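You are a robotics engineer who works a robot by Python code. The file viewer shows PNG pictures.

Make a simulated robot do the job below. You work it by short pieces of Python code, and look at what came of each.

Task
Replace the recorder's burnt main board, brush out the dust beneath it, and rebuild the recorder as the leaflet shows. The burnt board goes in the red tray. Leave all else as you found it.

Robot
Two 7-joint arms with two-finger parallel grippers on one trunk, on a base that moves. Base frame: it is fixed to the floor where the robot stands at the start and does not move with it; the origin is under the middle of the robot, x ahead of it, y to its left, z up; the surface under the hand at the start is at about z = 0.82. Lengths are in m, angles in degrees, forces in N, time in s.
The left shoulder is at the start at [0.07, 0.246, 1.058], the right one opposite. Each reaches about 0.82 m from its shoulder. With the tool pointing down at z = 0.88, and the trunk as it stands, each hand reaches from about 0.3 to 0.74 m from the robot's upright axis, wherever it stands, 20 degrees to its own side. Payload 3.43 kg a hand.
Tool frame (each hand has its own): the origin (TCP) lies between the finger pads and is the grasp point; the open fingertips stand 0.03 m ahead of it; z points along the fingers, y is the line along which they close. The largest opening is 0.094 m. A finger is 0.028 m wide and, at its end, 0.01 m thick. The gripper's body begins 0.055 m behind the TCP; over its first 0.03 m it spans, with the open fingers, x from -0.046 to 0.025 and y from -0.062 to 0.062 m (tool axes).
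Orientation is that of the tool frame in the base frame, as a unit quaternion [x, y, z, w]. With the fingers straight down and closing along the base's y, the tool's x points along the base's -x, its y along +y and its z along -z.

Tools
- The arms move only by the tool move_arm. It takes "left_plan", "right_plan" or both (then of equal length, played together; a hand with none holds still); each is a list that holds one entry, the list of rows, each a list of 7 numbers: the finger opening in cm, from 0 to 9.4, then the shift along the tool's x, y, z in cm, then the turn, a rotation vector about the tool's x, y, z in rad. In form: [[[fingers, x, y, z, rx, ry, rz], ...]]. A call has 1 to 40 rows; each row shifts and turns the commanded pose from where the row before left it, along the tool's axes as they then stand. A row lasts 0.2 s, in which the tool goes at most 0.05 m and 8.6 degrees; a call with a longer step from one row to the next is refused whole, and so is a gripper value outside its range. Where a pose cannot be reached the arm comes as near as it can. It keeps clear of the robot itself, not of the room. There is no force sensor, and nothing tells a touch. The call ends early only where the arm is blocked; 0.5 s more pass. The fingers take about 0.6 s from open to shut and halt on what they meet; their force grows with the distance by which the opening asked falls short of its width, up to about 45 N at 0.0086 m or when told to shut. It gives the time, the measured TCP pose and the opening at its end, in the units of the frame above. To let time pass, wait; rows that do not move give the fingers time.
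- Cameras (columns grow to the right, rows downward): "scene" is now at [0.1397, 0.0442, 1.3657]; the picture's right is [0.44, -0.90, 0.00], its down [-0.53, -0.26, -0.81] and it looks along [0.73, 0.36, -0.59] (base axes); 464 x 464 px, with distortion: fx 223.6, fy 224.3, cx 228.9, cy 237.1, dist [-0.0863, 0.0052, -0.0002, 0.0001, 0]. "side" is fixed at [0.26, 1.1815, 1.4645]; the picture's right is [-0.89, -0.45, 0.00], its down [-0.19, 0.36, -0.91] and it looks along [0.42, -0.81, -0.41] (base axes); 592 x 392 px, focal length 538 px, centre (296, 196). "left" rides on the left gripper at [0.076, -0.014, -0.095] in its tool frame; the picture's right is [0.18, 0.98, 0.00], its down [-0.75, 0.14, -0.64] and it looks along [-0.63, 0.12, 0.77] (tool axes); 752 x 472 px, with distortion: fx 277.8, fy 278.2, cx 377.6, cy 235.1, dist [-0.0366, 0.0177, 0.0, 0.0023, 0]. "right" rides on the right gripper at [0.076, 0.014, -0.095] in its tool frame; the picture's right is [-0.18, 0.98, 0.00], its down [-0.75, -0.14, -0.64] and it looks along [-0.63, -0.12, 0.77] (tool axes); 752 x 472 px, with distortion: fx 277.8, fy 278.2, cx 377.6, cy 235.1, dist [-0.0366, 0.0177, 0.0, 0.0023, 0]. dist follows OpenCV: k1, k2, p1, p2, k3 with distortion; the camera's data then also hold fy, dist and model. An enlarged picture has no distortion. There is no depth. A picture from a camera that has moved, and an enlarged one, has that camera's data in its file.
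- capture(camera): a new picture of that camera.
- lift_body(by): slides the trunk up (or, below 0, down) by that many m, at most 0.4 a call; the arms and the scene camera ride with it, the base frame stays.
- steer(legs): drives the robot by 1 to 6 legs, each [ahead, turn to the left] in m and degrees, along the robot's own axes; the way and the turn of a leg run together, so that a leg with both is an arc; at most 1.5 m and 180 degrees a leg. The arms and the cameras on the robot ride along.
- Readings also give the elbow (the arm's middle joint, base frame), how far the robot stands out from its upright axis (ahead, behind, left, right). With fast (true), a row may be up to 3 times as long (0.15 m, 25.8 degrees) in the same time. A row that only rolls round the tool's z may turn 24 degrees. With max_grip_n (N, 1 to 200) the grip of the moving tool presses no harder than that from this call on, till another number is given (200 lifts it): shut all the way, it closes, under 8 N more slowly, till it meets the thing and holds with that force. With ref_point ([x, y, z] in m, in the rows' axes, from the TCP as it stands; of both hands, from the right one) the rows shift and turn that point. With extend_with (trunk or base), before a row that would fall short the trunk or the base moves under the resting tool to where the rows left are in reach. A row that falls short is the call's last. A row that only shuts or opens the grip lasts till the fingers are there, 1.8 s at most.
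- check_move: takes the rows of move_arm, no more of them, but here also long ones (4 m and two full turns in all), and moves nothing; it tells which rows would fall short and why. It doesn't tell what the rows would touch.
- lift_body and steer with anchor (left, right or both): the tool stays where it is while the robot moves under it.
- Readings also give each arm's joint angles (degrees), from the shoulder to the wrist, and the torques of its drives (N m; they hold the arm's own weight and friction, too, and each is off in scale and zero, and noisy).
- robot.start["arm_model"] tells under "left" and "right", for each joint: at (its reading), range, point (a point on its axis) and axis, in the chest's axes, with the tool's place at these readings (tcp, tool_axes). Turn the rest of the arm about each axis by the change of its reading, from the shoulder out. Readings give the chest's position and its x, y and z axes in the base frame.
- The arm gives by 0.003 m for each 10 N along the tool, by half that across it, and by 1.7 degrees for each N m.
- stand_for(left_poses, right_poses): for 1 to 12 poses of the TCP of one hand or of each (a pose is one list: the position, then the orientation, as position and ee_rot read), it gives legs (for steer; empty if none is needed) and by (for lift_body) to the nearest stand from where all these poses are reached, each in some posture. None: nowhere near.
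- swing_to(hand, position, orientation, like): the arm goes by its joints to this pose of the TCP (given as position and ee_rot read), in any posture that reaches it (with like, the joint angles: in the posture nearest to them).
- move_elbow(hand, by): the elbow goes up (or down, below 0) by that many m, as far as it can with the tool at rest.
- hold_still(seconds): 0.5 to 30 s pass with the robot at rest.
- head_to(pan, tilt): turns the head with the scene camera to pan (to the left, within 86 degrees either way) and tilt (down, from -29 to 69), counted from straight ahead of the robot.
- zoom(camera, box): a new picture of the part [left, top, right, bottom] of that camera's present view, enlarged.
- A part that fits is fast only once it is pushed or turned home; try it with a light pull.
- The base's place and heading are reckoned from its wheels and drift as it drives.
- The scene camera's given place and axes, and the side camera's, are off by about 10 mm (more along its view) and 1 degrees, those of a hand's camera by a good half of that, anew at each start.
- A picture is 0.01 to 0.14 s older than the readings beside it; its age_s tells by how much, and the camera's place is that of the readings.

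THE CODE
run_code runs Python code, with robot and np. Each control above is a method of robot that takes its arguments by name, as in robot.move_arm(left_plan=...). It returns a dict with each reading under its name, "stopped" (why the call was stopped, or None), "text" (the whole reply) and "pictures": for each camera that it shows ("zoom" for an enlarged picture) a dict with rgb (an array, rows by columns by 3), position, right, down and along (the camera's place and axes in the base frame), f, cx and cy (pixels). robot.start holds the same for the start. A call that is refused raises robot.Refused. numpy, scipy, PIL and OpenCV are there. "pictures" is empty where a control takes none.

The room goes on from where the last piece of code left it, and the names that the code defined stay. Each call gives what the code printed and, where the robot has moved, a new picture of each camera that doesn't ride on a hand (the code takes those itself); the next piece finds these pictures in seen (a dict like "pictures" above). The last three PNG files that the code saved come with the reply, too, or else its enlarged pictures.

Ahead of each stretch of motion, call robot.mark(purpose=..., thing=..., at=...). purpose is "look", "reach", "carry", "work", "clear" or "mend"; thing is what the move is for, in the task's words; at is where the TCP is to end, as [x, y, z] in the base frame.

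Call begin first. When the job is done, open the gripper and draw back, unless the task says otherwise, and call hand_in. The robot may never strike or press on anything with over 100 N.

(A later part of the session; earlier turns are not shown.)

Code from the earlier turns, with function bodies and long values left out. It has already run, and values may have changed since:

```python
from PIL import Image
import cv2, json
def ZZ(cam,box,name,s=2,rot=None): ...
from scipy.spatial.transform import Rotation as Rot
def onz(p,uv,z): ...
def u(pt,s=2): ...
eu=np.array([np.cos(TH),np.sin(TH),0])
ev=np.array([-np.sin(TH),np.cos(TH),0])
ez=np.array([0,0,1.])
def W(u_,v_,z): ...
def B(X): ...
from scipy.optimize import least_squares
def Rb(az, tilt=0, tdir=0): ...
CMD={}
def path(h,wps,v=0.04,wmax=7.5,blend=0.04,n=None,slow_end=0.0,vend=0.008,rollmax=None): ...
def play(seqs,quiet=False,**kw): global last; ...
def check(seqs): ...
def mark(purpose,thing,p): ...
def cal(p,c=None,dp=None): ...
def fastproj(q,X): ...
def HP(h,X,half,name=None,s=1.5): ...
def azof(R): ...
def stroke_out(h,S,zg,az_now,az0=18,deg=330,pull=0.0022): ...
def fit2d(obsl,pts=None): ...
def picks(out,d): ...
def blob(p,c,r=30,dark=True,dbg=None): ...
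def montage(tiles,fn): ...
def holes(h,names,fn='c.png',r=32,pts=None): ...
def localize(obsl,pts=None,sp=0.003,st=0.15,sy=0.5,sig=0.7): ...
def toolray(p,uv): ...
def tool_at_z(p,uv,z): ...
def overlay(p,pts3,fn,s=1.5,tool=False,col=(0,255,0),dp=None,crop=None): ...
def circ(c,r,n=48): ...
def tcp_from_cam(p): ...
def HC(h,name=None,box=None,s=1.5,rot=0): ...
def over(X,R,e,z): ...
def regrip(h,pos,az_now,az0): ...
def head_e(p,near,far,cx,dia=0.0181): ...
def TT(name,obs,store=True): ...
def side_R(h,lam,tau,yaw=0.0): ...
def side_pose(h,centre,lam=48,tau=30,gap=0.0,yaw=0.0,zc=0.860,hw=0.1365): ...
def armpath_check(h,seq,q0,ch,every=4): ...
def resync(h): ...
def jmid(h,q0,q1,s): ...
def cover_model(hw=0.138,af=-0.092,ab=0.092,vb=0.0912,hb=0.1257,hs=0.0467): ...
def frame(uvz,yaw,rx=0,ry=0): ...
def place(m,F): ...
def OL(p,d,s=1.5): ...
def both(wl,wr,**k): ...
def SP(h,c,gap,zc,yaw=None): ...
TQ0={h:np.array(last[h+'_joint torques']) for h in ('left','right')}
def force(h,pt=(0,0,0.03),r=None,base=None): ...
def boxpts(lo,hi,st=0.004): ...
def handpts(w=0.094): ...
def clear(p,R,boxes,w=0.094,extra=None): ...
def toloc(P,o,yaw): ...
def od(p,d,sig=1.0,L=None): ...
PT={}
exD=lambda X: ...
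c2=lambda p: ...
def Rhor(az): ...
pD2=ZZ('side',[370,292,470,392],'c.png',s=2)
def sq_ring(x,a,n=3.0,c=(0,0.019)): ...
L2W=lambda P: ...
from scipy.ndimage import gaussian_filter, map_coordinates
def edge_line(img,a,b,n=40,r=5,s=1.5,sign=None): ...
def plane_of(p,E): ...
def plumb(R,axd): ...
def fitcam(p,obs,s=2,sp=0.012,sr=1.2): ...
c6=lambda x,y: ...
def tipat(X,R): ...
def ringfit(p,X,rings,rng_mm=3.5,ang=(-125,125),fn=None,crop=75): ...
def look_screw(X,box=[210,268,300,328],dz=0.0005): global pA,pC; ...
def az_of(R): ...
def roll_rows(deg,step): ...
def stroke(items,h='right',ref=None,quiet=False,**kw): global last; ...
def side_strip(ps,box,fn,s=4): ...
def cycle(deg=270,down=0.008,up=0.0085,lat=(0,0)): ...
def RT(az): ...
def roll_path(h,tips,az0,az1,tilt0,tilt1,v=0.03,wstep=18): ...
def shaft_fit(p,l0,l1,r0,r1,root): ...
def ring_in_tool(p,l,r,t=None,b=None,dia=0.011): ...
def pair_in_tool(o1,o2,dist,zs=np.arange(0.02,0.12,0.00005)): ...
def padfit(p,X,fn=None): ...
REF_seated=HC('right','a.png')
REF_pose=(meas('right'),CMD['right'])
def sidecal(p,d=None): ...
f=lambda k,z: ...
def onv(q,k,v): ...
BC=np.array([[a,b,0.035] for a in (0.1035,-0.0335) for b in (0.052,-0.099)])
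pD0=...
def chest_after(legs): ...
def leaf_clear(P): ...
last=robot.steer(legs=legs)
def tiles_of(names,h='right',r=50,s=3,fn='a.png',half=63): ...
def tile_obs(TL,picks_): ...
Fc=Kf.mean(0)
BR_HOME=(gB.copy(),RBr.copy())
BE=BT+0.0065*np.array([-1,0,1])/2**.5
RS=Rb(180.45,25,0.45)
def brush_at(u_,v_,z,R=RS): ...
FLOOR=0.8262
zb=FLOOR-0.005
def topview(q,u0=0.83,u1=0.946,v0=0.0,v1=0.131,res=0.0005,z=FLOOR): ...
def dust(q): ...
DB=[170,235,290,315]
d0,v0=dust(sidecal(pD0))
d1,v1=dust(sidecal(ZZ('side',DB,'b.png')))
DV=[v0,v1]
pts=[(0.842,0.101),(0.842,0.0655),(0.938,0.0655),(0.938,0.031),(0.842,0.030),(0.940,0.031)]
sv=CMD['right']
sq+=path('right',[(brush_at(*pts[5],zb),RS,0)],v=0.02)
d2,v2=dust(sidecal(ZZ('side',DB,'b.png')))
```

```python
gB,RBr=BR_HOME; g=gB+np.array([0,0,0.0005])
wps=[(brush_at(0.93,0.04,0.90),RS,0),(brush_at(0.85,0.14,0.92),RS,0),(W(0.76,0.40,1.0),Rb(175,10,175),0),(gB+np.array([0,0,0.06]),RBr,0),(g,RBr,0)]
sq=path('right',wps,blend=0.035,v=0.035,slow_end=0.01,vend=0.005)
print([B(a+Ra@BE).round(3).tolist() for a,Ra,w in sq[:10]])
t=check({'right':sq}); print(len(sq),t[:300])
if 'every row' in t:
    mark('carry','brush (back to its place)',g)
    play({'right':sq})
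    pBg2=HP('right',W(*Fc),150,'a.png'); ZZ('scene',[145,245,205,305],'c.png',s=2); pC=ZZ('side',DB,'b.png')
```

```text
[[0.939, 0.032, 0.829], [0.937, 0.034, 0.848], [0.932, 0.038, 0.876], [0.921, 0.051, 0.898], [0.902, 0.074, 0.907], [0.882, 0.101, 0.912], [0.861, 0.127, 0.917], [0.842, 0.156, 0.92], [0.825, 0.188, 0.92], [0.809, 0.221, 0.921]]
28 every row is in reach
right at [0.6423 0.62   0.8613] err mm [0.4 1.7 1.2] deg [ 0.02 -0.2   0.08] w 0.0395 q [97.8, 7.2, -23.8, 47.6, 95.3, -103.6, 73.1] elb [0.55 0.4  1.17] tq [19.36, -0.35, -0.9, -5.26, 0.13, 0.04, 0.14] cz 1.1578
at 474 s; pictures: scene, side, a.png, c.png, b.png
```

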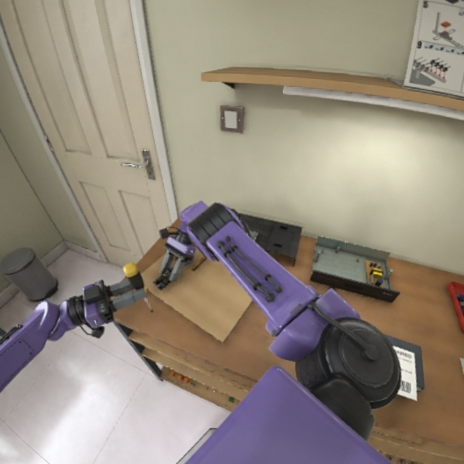

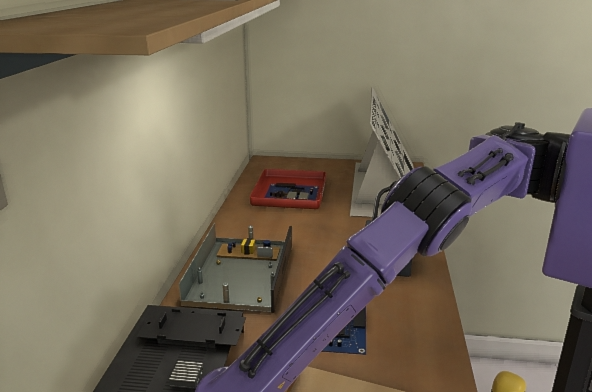

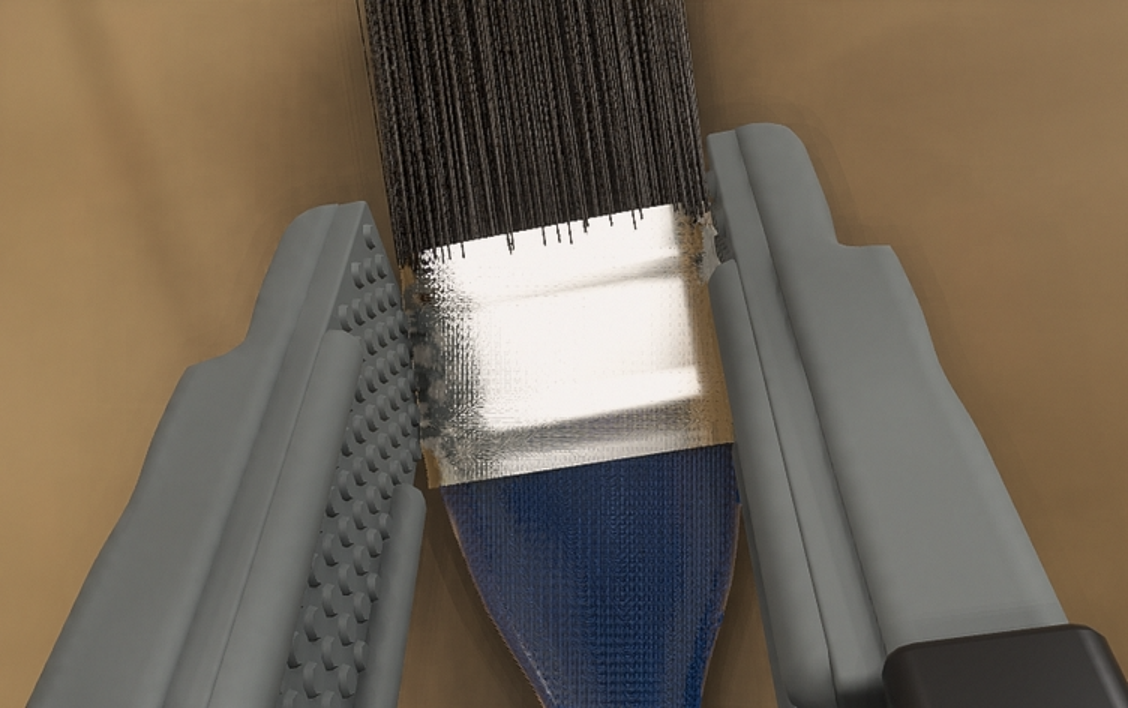

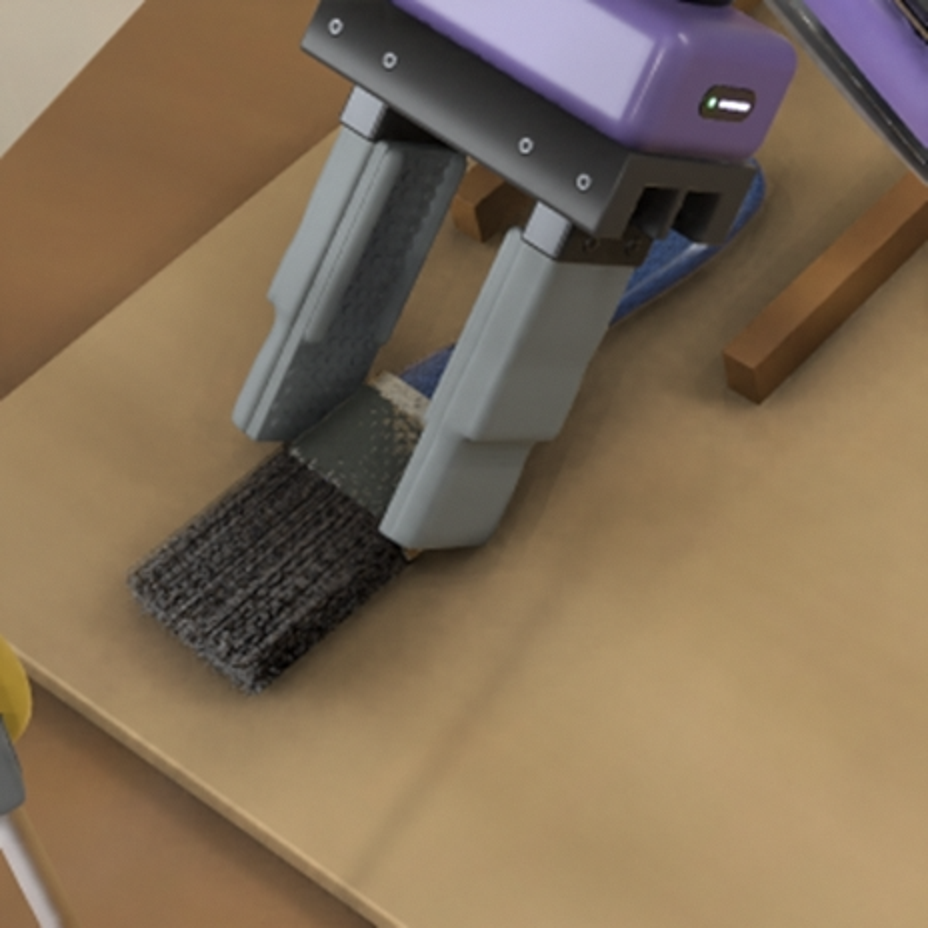

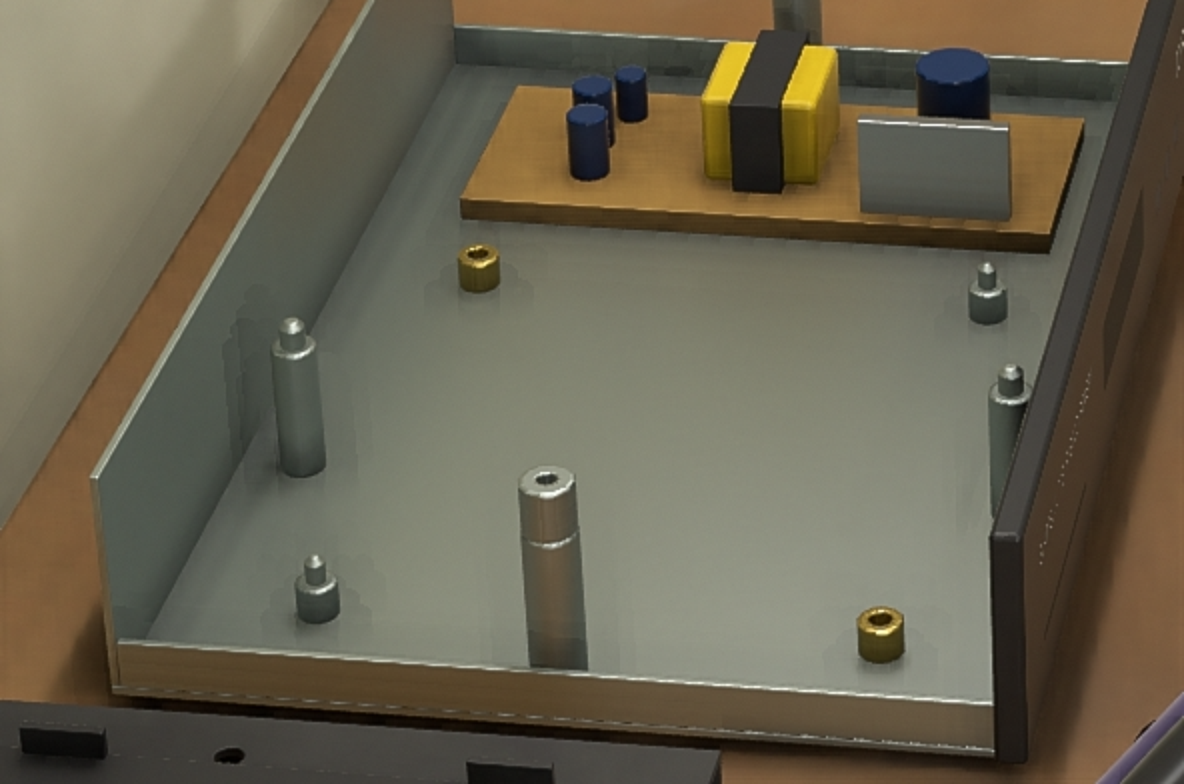

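```python
q2=sidecal(pD2); K=B(onz(q2,np.array([u((136,113),2),u((135,459),2)]),0.823)); print(K.round(4),np.linalg.norm(K[0]-K[1]))
dv=K[1]-K[0]; yaw=np.degrees(np.arctan2(-dv[0],dv[1])); ea=np.array([np.cos(np.radians(yaw)),np.sin(np.radians(yaw)),0]); eb=np.array([-ea[1],ea[0],0])
NB=K.mean(0)+0.06*ea; print('new board',NB.round(4),yaw)
gN=NB+0.034*ea+0.0236*eb; gN=W(gN[0],gN[1],0.823+0.0335); RN=Rb(180+yaw); hov=gN+np.array([0,0,0.026])
p,R=CMD['right']; mark('clear','brush',p+np.array([0,0,0.06]))
play({'right':[(p+np.array([0,0,-0.001]),R,0),(p+np.array([0,0,-0.001]),R,5.4)]})
ZZ('scene',[145,245,205,305],'c.png',s=2)
wps=[(p+np.array([0,0,0.06]),R,5.4),(W(0.73,0.40,0.97),Rb(172,15,170),6.5),(hov+np.array([0,0,0.04]),RN,7.0),(hov,RN,7.0)]
sq=path('right',wps,blend=0.035,v=0.038,slow_end=0.01,vend=0.012)
t=check({'right':sq}); print(len(sq),t[:300])
if 'every row' in t:
    mark('reach','new main board',gN)
    play({'right':sq}); pB=HC('right','a.png')
```

```text
[[0.6206 0.1182 0.823 ]
 [0.6182 0.2517 0.823 ]] 0.13344397909593816
new board [0.6794 0.186  0.823 ] 1.0508532056437356
right at [0.6424 0.6202 0.8613] err mm [0.5 1.9 2.2] deg [ 0.04 -0.2  -0.17] w 0.0546 q [97.6, 7.4, -23.7, 47.2, 95.3, -103.7, 73.3] elb [0.55 0.39 1.17] tq [17.07, 0.43, -0.7, -5.29, -0.04, 0.01, 0.11] cz 1.1579
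18 every row is in reach
right at [0.7136 0.2091 0.8819] err mm [ 0.6 -1.1 -0.6] deg [ 0.07 -0.25  0.32] w 0.0695 q [115.4, -2.4, -60.8, 125.8, 100.1, -62.5, -33.4] elb [0.51 0.39 1.27] tq [9.72, -1.74, -5.22, -1.56, -0.15, 0.19, 0.13] cz 1.1573
at 479 s; pictures: scene, side, c.png, a.png
```

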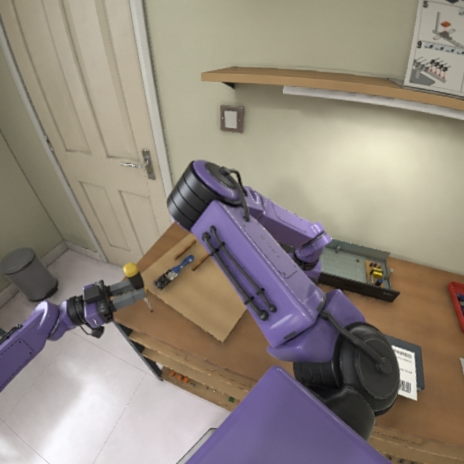

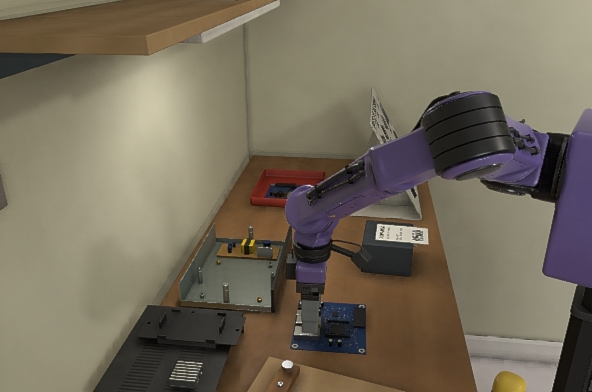

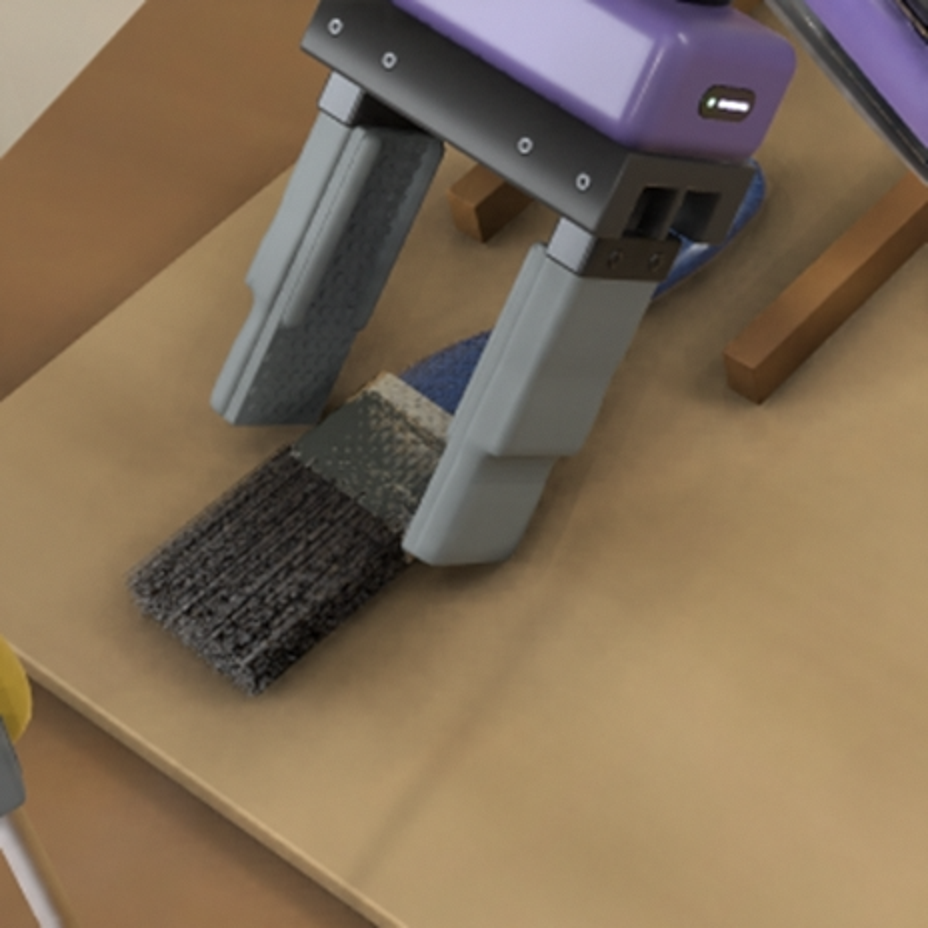

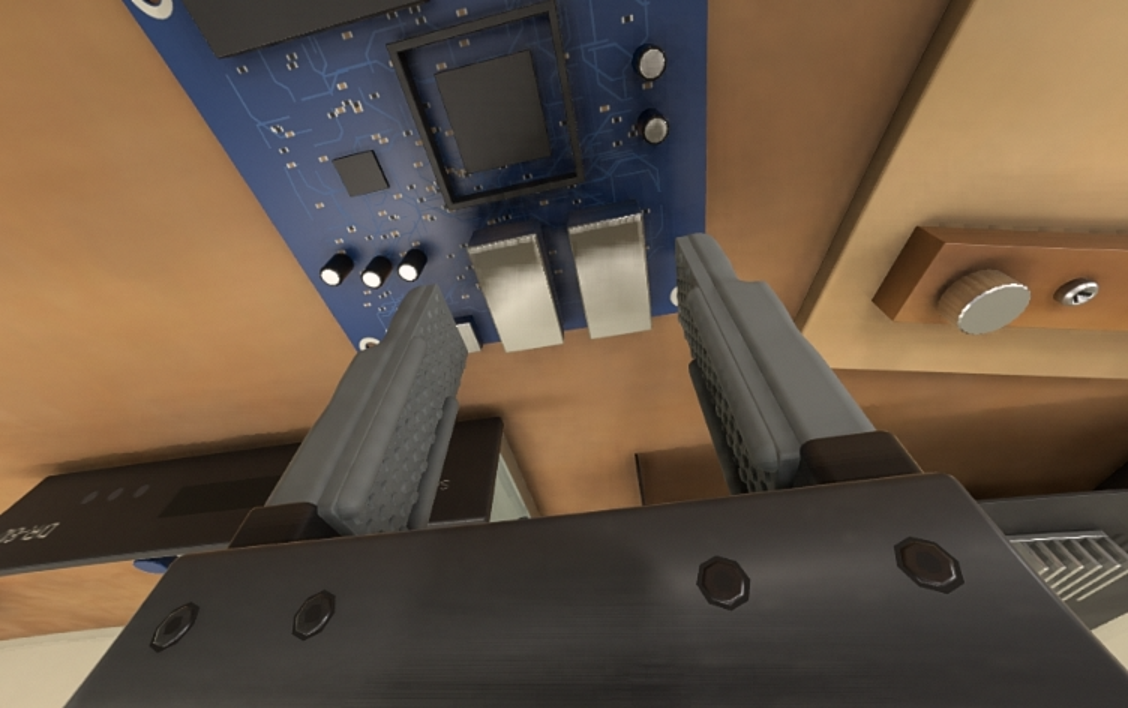

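```python
kk=((467,247),(641,213),(651,330),(505,352))
for z in (0.046,0.047,0.048,0.049):
    K=np.array([tool_at_z(pB,u(k,1.5),z) for k in kk]); print(z,np.linalg.norm(K[0]-K[1]).round(4),np.linalg.norm(K[2]-K[3]).round(4),K[:,1].mean().round(4),K[:2,0].mean().round(4))
K=np.array([tool_at_z(pB,u(k,1.5),0.048) for k in kk]); yc=K[:,1].mean(); xf=K[:2,0].mean()
E=np.array([tool_at_z(pB,u(k,1.5),0.06) for k in ((707,10),(705,225))]); print('edge yaw',np.degrees(np.arctan2(E[0,1]-E[1,1],E[0,0]-E[1,0])))
p,R=CMD['right']; g=p+R@np.array([np.clip(xf-0.017,-0.003,0.003),np.clip(yc,-0.003,0.003),0.0255])
play({'right':path('right',[(g,R,6.8)],v=0.014,slow_end=0.004,vend=0.004)})
play({'right':[(g,R,0.0)]},max_grip_n=25)
pN=HC('right','a.png')
a=cv2.resize(REF_seated['rgb'],None,fx=1.5,fy=1.5,interpolation=cv2.INTER_CUBIC); b=cv2.resize(pN['rgb'],None,fx=1.5,fy=1.5,interpolation=cv2.INTER_CUBIC)
Image.fromarray(np.dstack([a[...,1],b[...,1],b[...,1]])).save('b.png')
```

```text
0.046 0.0568 0.0571 -0.0001 0.0168
0.047 0.0573 0.0576 -0.0002 0.0164
0.048 0.0577 0.058 -0.0004 0.016
0.049 0.0582 0.0585 -0.0005 0.0156
edge yaw 0.2791548769679063
right at [0.715  0.2088 0.8574] err mm [ 0.9 -1.1  0.4] deg [ 0.11 -0.02  0.32] w 0.0685 q [112.3, -0.3, -58.2, 123.9, 103.3, -60.9, -35.6] elb [0.52 0.4  1.25] tq [10.92, -1.42, -5.14, -1.08, -0.15, 0.07, 0.1] cz 1.1568
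right at [0.7144 0.2088 0.8572] err mm [ 0.4 -1.1  0.2] deg [0.   0.   0.32] w 0.0575 q [112.3, -0.3, -58.1, 124.0, 103.3, -60.9, -35.7] elb [0.52 0.4  1.25] tq [10.78, -1.54, -5.4, -0.84, -0.3, -0.08, 0.33] cz 1.1568
at 482 s; pictures: scene, side, a.png, b.png
```

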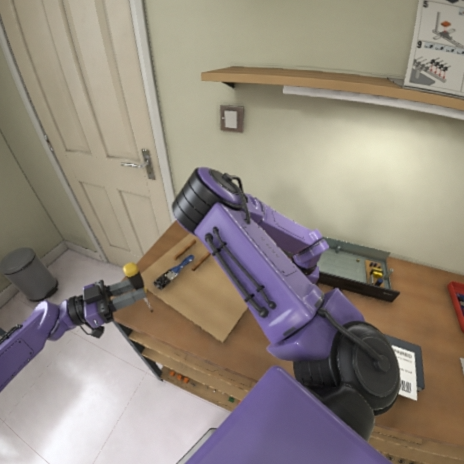

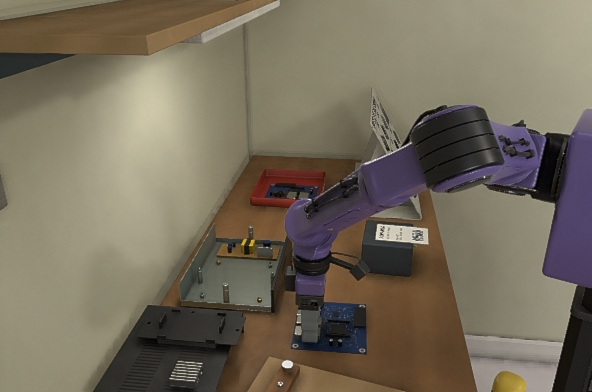

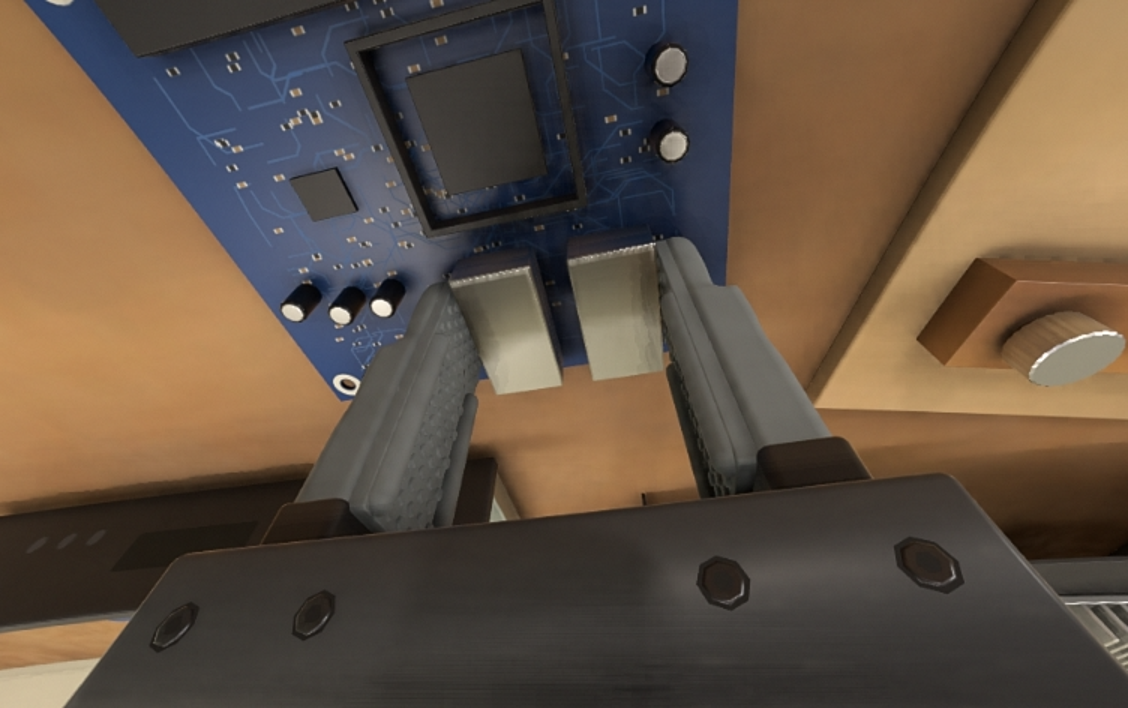

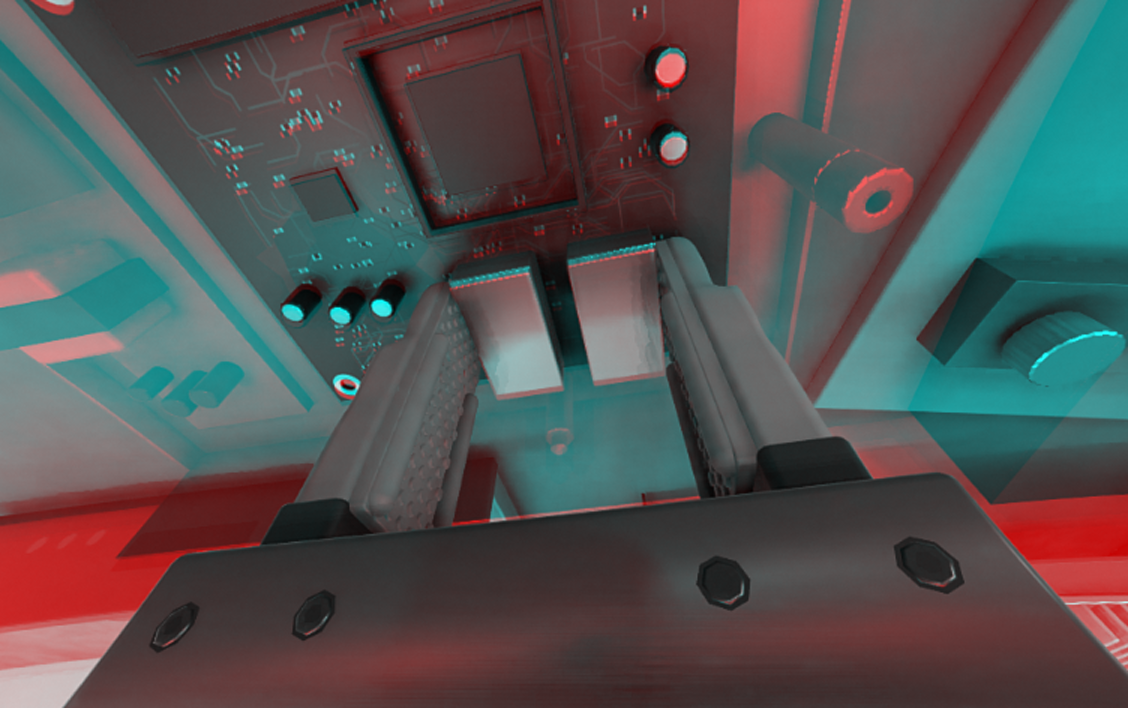

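```python
SEAT=W(0.9240,0.0888,0.870); RB=Rb(180.45)
p,R=CMD['right']
wps=[(p+np.array([0,0,0.085]),R,0),(np.array([*SEAT[:2],0.945]),RB,0),(np.array([*SEAT[:2],0.917]),RB,0)]
sq=path('right',wps,blend=0.02,v=0.03,slow_end=0.01,vend=0.01)
for a,Ra,w in sq: C=B(BC@Ra.T+a); print(B(a).round(3),C[:,0].max().round(3),C[:,2].min().round(3),end=' | ')
t=check({'right':sq}); print(len(sq),t[:300])
if 'every row' in t:
    mark('carry','new main board',SEAT)
    play({'right':sq}); pB=HC('right','a.png'); pC=ZZ('side',[170,225,290,305],'b.png')
```

```text
[0.714 0.21  0.865] 0.749 0.83 | [0.714 0.21  0.883] 0.749 0.848 | [0.714 0.21  0.911] 0.749 0.876 | [0.718 0.208 0.936] 0.753 0.901 | [0.737 0.197 0.942] 0.772 0.907 | [0.762 0.182 0.943] 0.797 0.908 | [0.787 0.168 0.943] 0.822 0.908 | [0.812 0.153 0.943] 0.847 0.908 | [0.837 0.139 0.944] 0.872 0.909 | [0.862 0.125 0.944] 0.896 0.909 | [0.887 0.11  0.944] 0.921 0.909 | [0.912 0.096 0.945] 0.946 0.91 | [0.924 0.089 0.936] 0.958 0.901 | [0.924 0.089 0.924] 0.958 0.889 | [0.924 0.089 0.917] 0.958 0.882 | 15 every row is in reach
right at [0.9243 0.0867 0.9187] err mm [ 0.3 -2.1  1.7] deg [ 0.11 -0.02 -0.24] w 0.0575 q [111.3, 38.5, -72.3, 71.4, 85.3, -79.8, -13.9] elb [0.66 0.25 1.23] tq [8.26, -5.3, -6.18, -3.76, -0.28, 0.11, 0.23] cz 1.1568
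at 485 s; pictures: scene, side, a.png, b.png
```

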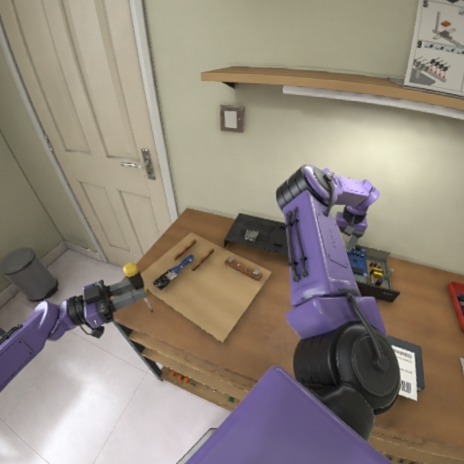

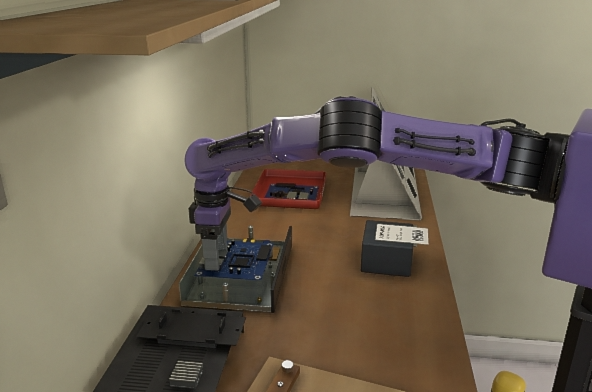

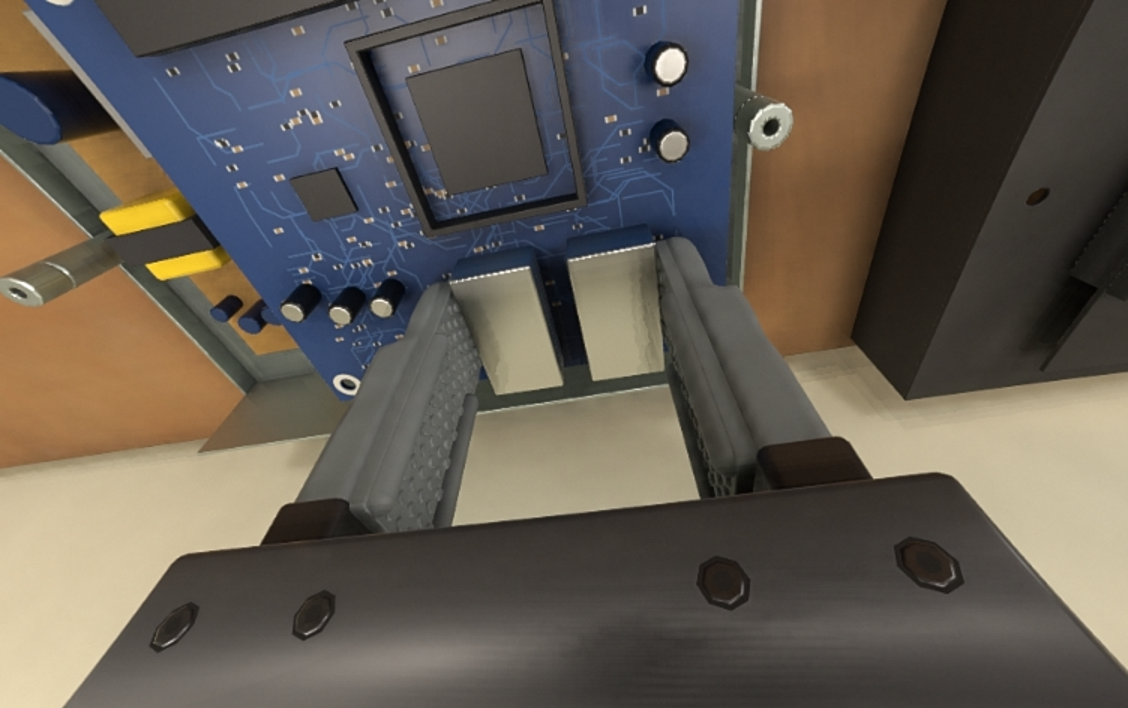

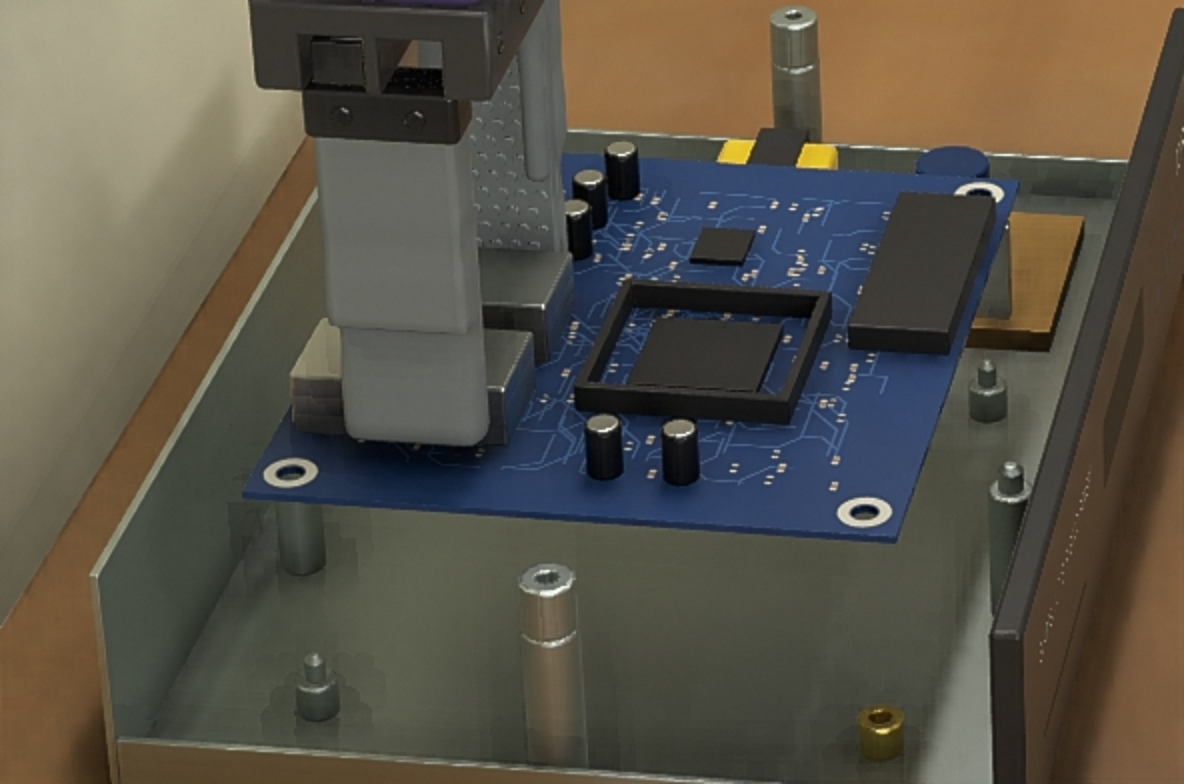

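```python
def gray(p): return cv2.cvtColor(p['rgb'],cv2.COLOR_RGB2GRAY)
def hp(g): g=g.astype(np.float32); return np.clip(128+3*(g-gaussian_filter(g,4)),0,255).astype(np.uint8)
mask=np.zeros((472,752),np.uint8)
for poly in ([(150,70),(330,20),(335,110),(260,170),(230,200)],[(590,0),(730,0),(725,230),(690,230),(700,40),(640,40),(640,220),(592,220)],[(440,240),(560,220),(560,240),(450,262)],[(320,335),(385,335),(350,400)]):
    cv2.fillPoly(mask,[(np.array(poly)/1.5).astype(np.int32)],255)
g0=hp(gray(REF_seated)); g1=hp(gray(pB))
f0=cv2.goodFeaturesToTrack(g0,120,0.08,4,mask=mask)
f1,st,er=cv2.calcOpticalFlowPyrLK(g0,g1,f0,None,winSize=(13,13),maxLevel=2); ok=st[:,0]==1
f0,f1=f0[ok,0],f1[ok,0]
X0=np.array([tool_at_z(REF_seated,k,0.0335) for k in f0]); t,R=pB['tcp']; qn=cal(pB)
def res(d): return (fastproj(qn,(X0@cv2.Rodrigues(d[3:].copy())[0].T+d[:3])@R.T+t)-f1).ravel()
s=least_squares(res,np.zeros(6),loss='soft_l1',f_scale=0.2,x_scale=0.001); dB=s.x
print(len(f0),np.median(np.abs(s.fun)).round(2),(dB[:3]*1000).round(2),np.degrees(dB[3:]).round(2))
# pose of the hand when the burnt board sat on its pins
obsR=[(REF_seated,'postL',np.array(u((878,199.5),1.5))),(REF_seated,'bpB',np.array(u((558.5,448),1.5))),(REF_seated,'cap1',np.array(u((141,391),1.5)))]
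overlay(REF_seated,[[PT[n]] for n in ('postL','bpB','cap1','tr1','tr2','pl3','oBR')],'a.png'); overlay(pB,[[PT[n]] for n in ('postL','postR','bpB','cap1','tr1','tr2','pl3','bigcap')],'b.png')
print(B(REF_seated['tcp'][0]),B(REF_pose[0][0]),B(t))
```

```text
65 0.03 [0.96 0.06 1.47] [0.13 0.02 0.32]
[0.923  0.0908 0.8685] [0.9226 0.0894 0.8691] [0.9244 0.0892 0.9185]
at 485 s; pictures: a.png, b.png
```

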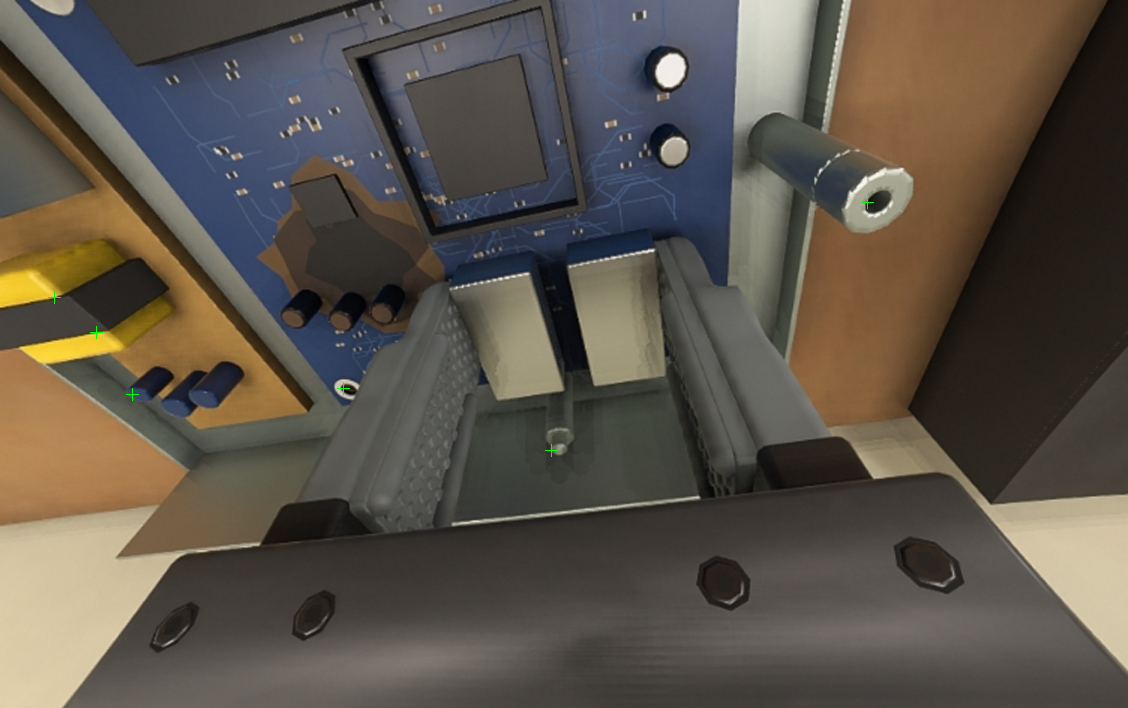

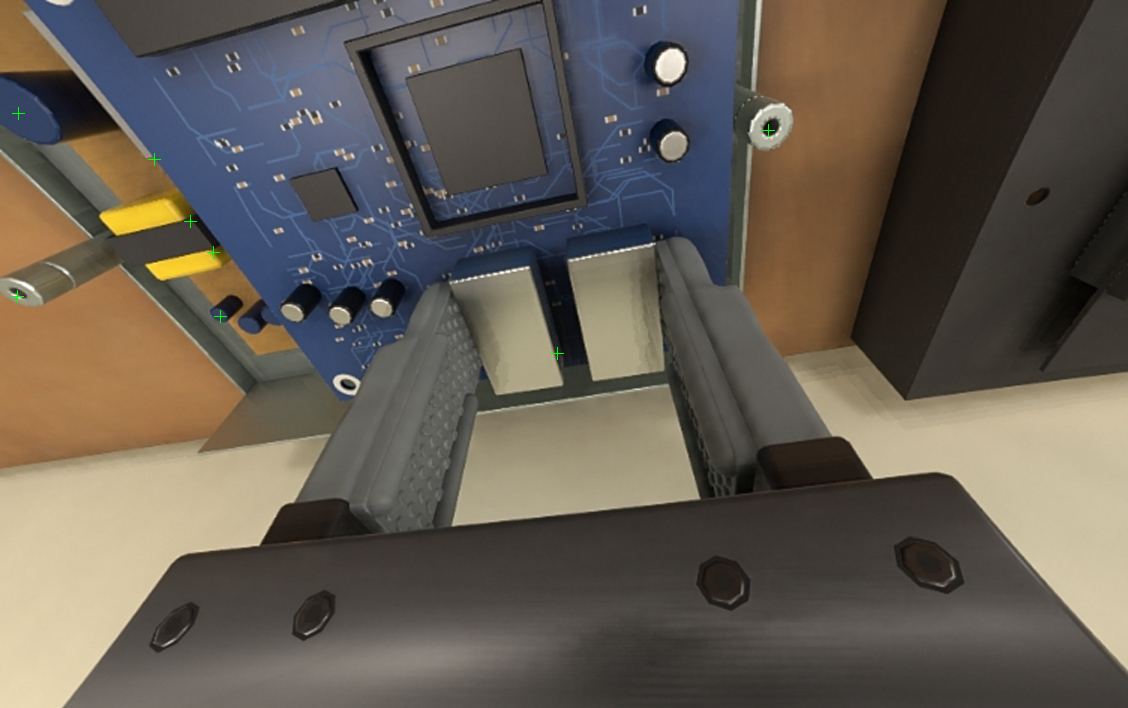

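```python
tRef,RRef,_=localize(obsR)
tN,RNow,_=localize([(pB,n,np.array(u(k,1.5))) for n,k in {'postL':(771,125),'postR':(19,291),'cap1':(218,313)}.items()])
Rd=cv2.Rodrigues(dB[3:].copy())[0]; Rtg=RRef@Rd.T; ttg=tRef-Rtg@dB[:3]
print('ref',B(tRef).round(4),az_of(RRef),'now',B(tN).round(4),az_of(RNow),'target',B(ttg).round(4),az_of(Rtg))
p,R=CMD['right']; dyaw=az_of(Rtg)-az_of(RNow); R2=Rot.from_euler('z',dyaw,degrees=True).as_matrix()@R
g=p+(ttg-tN)+np.array([0,0,0.009]); print((B(g-p)*1000).round(1),dyaw)
play({'right':path('right',[(np.array([g[0],g[1],p[2]-0.006]),R2,0),(g,R2,0)],v=0.014,blend=0.004,slow_end=0.005,vend=0.005)})
TQ0['right']=np.array(last['right_joint torques'])
pB=HC('right','a.png'); pC=ZZ('side',DB,'b.png')
```

```text
loc corr mm [-0.32 -2.41  0.95] +- [0.16 0.28 0.32] deg [-0.06  0.02  0.02] res px 0.4
loc corr mm [ 0.92 -0.75  0.67] +- [0.23 0.37 0.44] deg [-0.02  0.    0.08] res px 1.5
ref [0.9227 0.0884 0.8695] 180.47249482141146 now [0.9253 0.0884 0.9192] 180.42526138963584 target [0.9237 0.0883 0.8709] 180.791956561569
[ -1.7  -0.1 -39.3] 0.36669517193317347
right at [0.9228 0.088  0.8805] err mm [ 0.5 -0.7  2.8] deg [ 0.21 -0.15  0.09] w 0.0575 q [105.7, 40.2, -67.3, 70.1, 87.0, -76.0, -16.3] elb [0.66 0.25 1.2 ] tq [8.08, -4.92, -6.19, -3.54, -0.12, 0.0, 0.1] cz 1.1594
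at 487 s; pictures: scene, side, a.png, b.png
```

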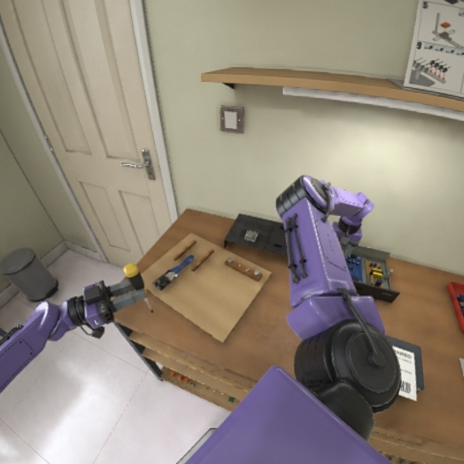

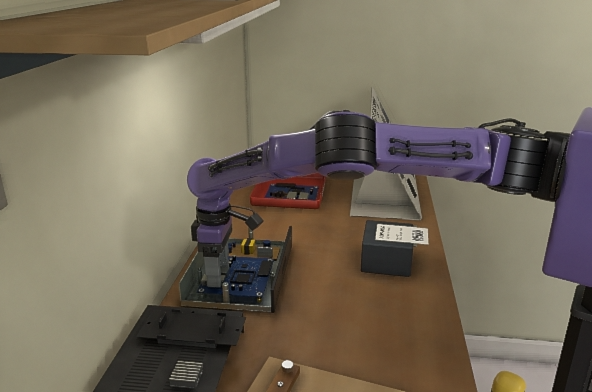

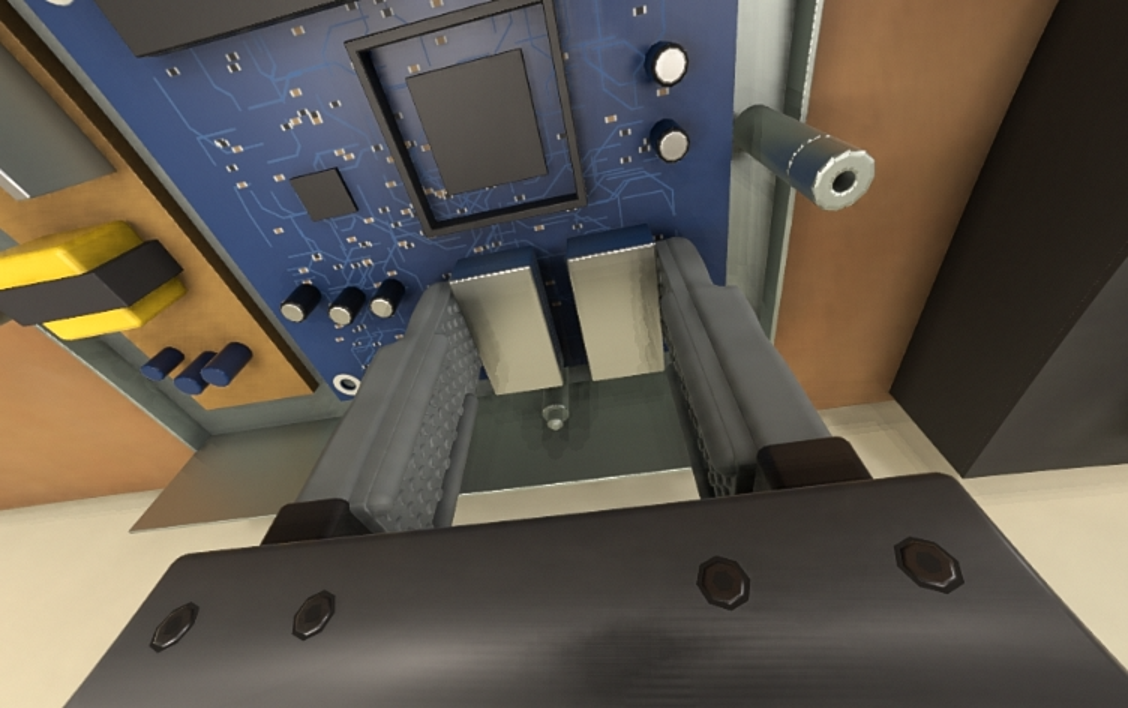

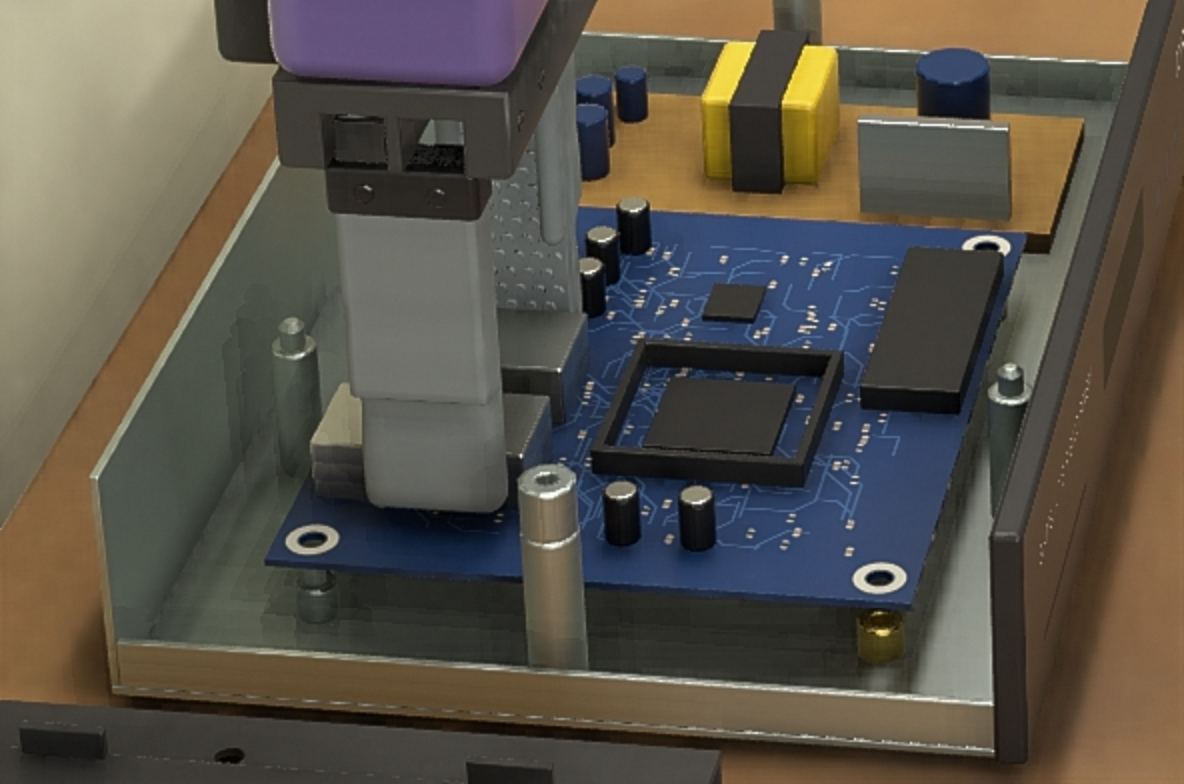

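```python
tN,RNow,_=localize([(pB,n,np.array(u(k,1.5))) for n,k in {'postL':(844,179.5),'bpB':(555,424.5),'cap1':(151,370)}.items()])
d=ttg-tN; print((B(d)*1000).round(2),az_of(Rtg)-az_of(RNow))
if np.linalg.norm(d[:2])<0.002:
    p,R=CMD['right']; lat=np.array([d[0],d[1],0])*0.8; g=p+lat+np.array([0,0,d[2]-0.0012])
    play({'right':path('right',[(p+lat+np.array([0,0,-0.0015]),R,0),(g,R,0)],v=0.003,blend=0.001)})
    print(force('right'))
    pB=HC('right','a.png'); pC=ZZ('side',DB,'b.png')
```

```text
loc corr mm [ 0.52  0.44 -1.03] +- [0.17 0.28 0.35] deg [-0.    0.04  0.15] res px 0.6
[-0.12 -1.09 -8.45] -0.2019095248921019
right at [0.9239 0.0886 0.8699] err mm [1.7 0.7 1.8] deg [ 0.09 -0.13  0.09] w 0.0575 q [104.5, 41.0, -65.9, 69.2, 86.7, -75.1, -16.4] elb [0.66 0.24 1.2 ] tq [8.01, -3.88, -5.04, -2.51, -0.16, 0.18, 0.09] cz 1.1594
[ 0.6 -0.7 -5.3]
at 488 s; pictures: scene, side, a.png, b.png
```

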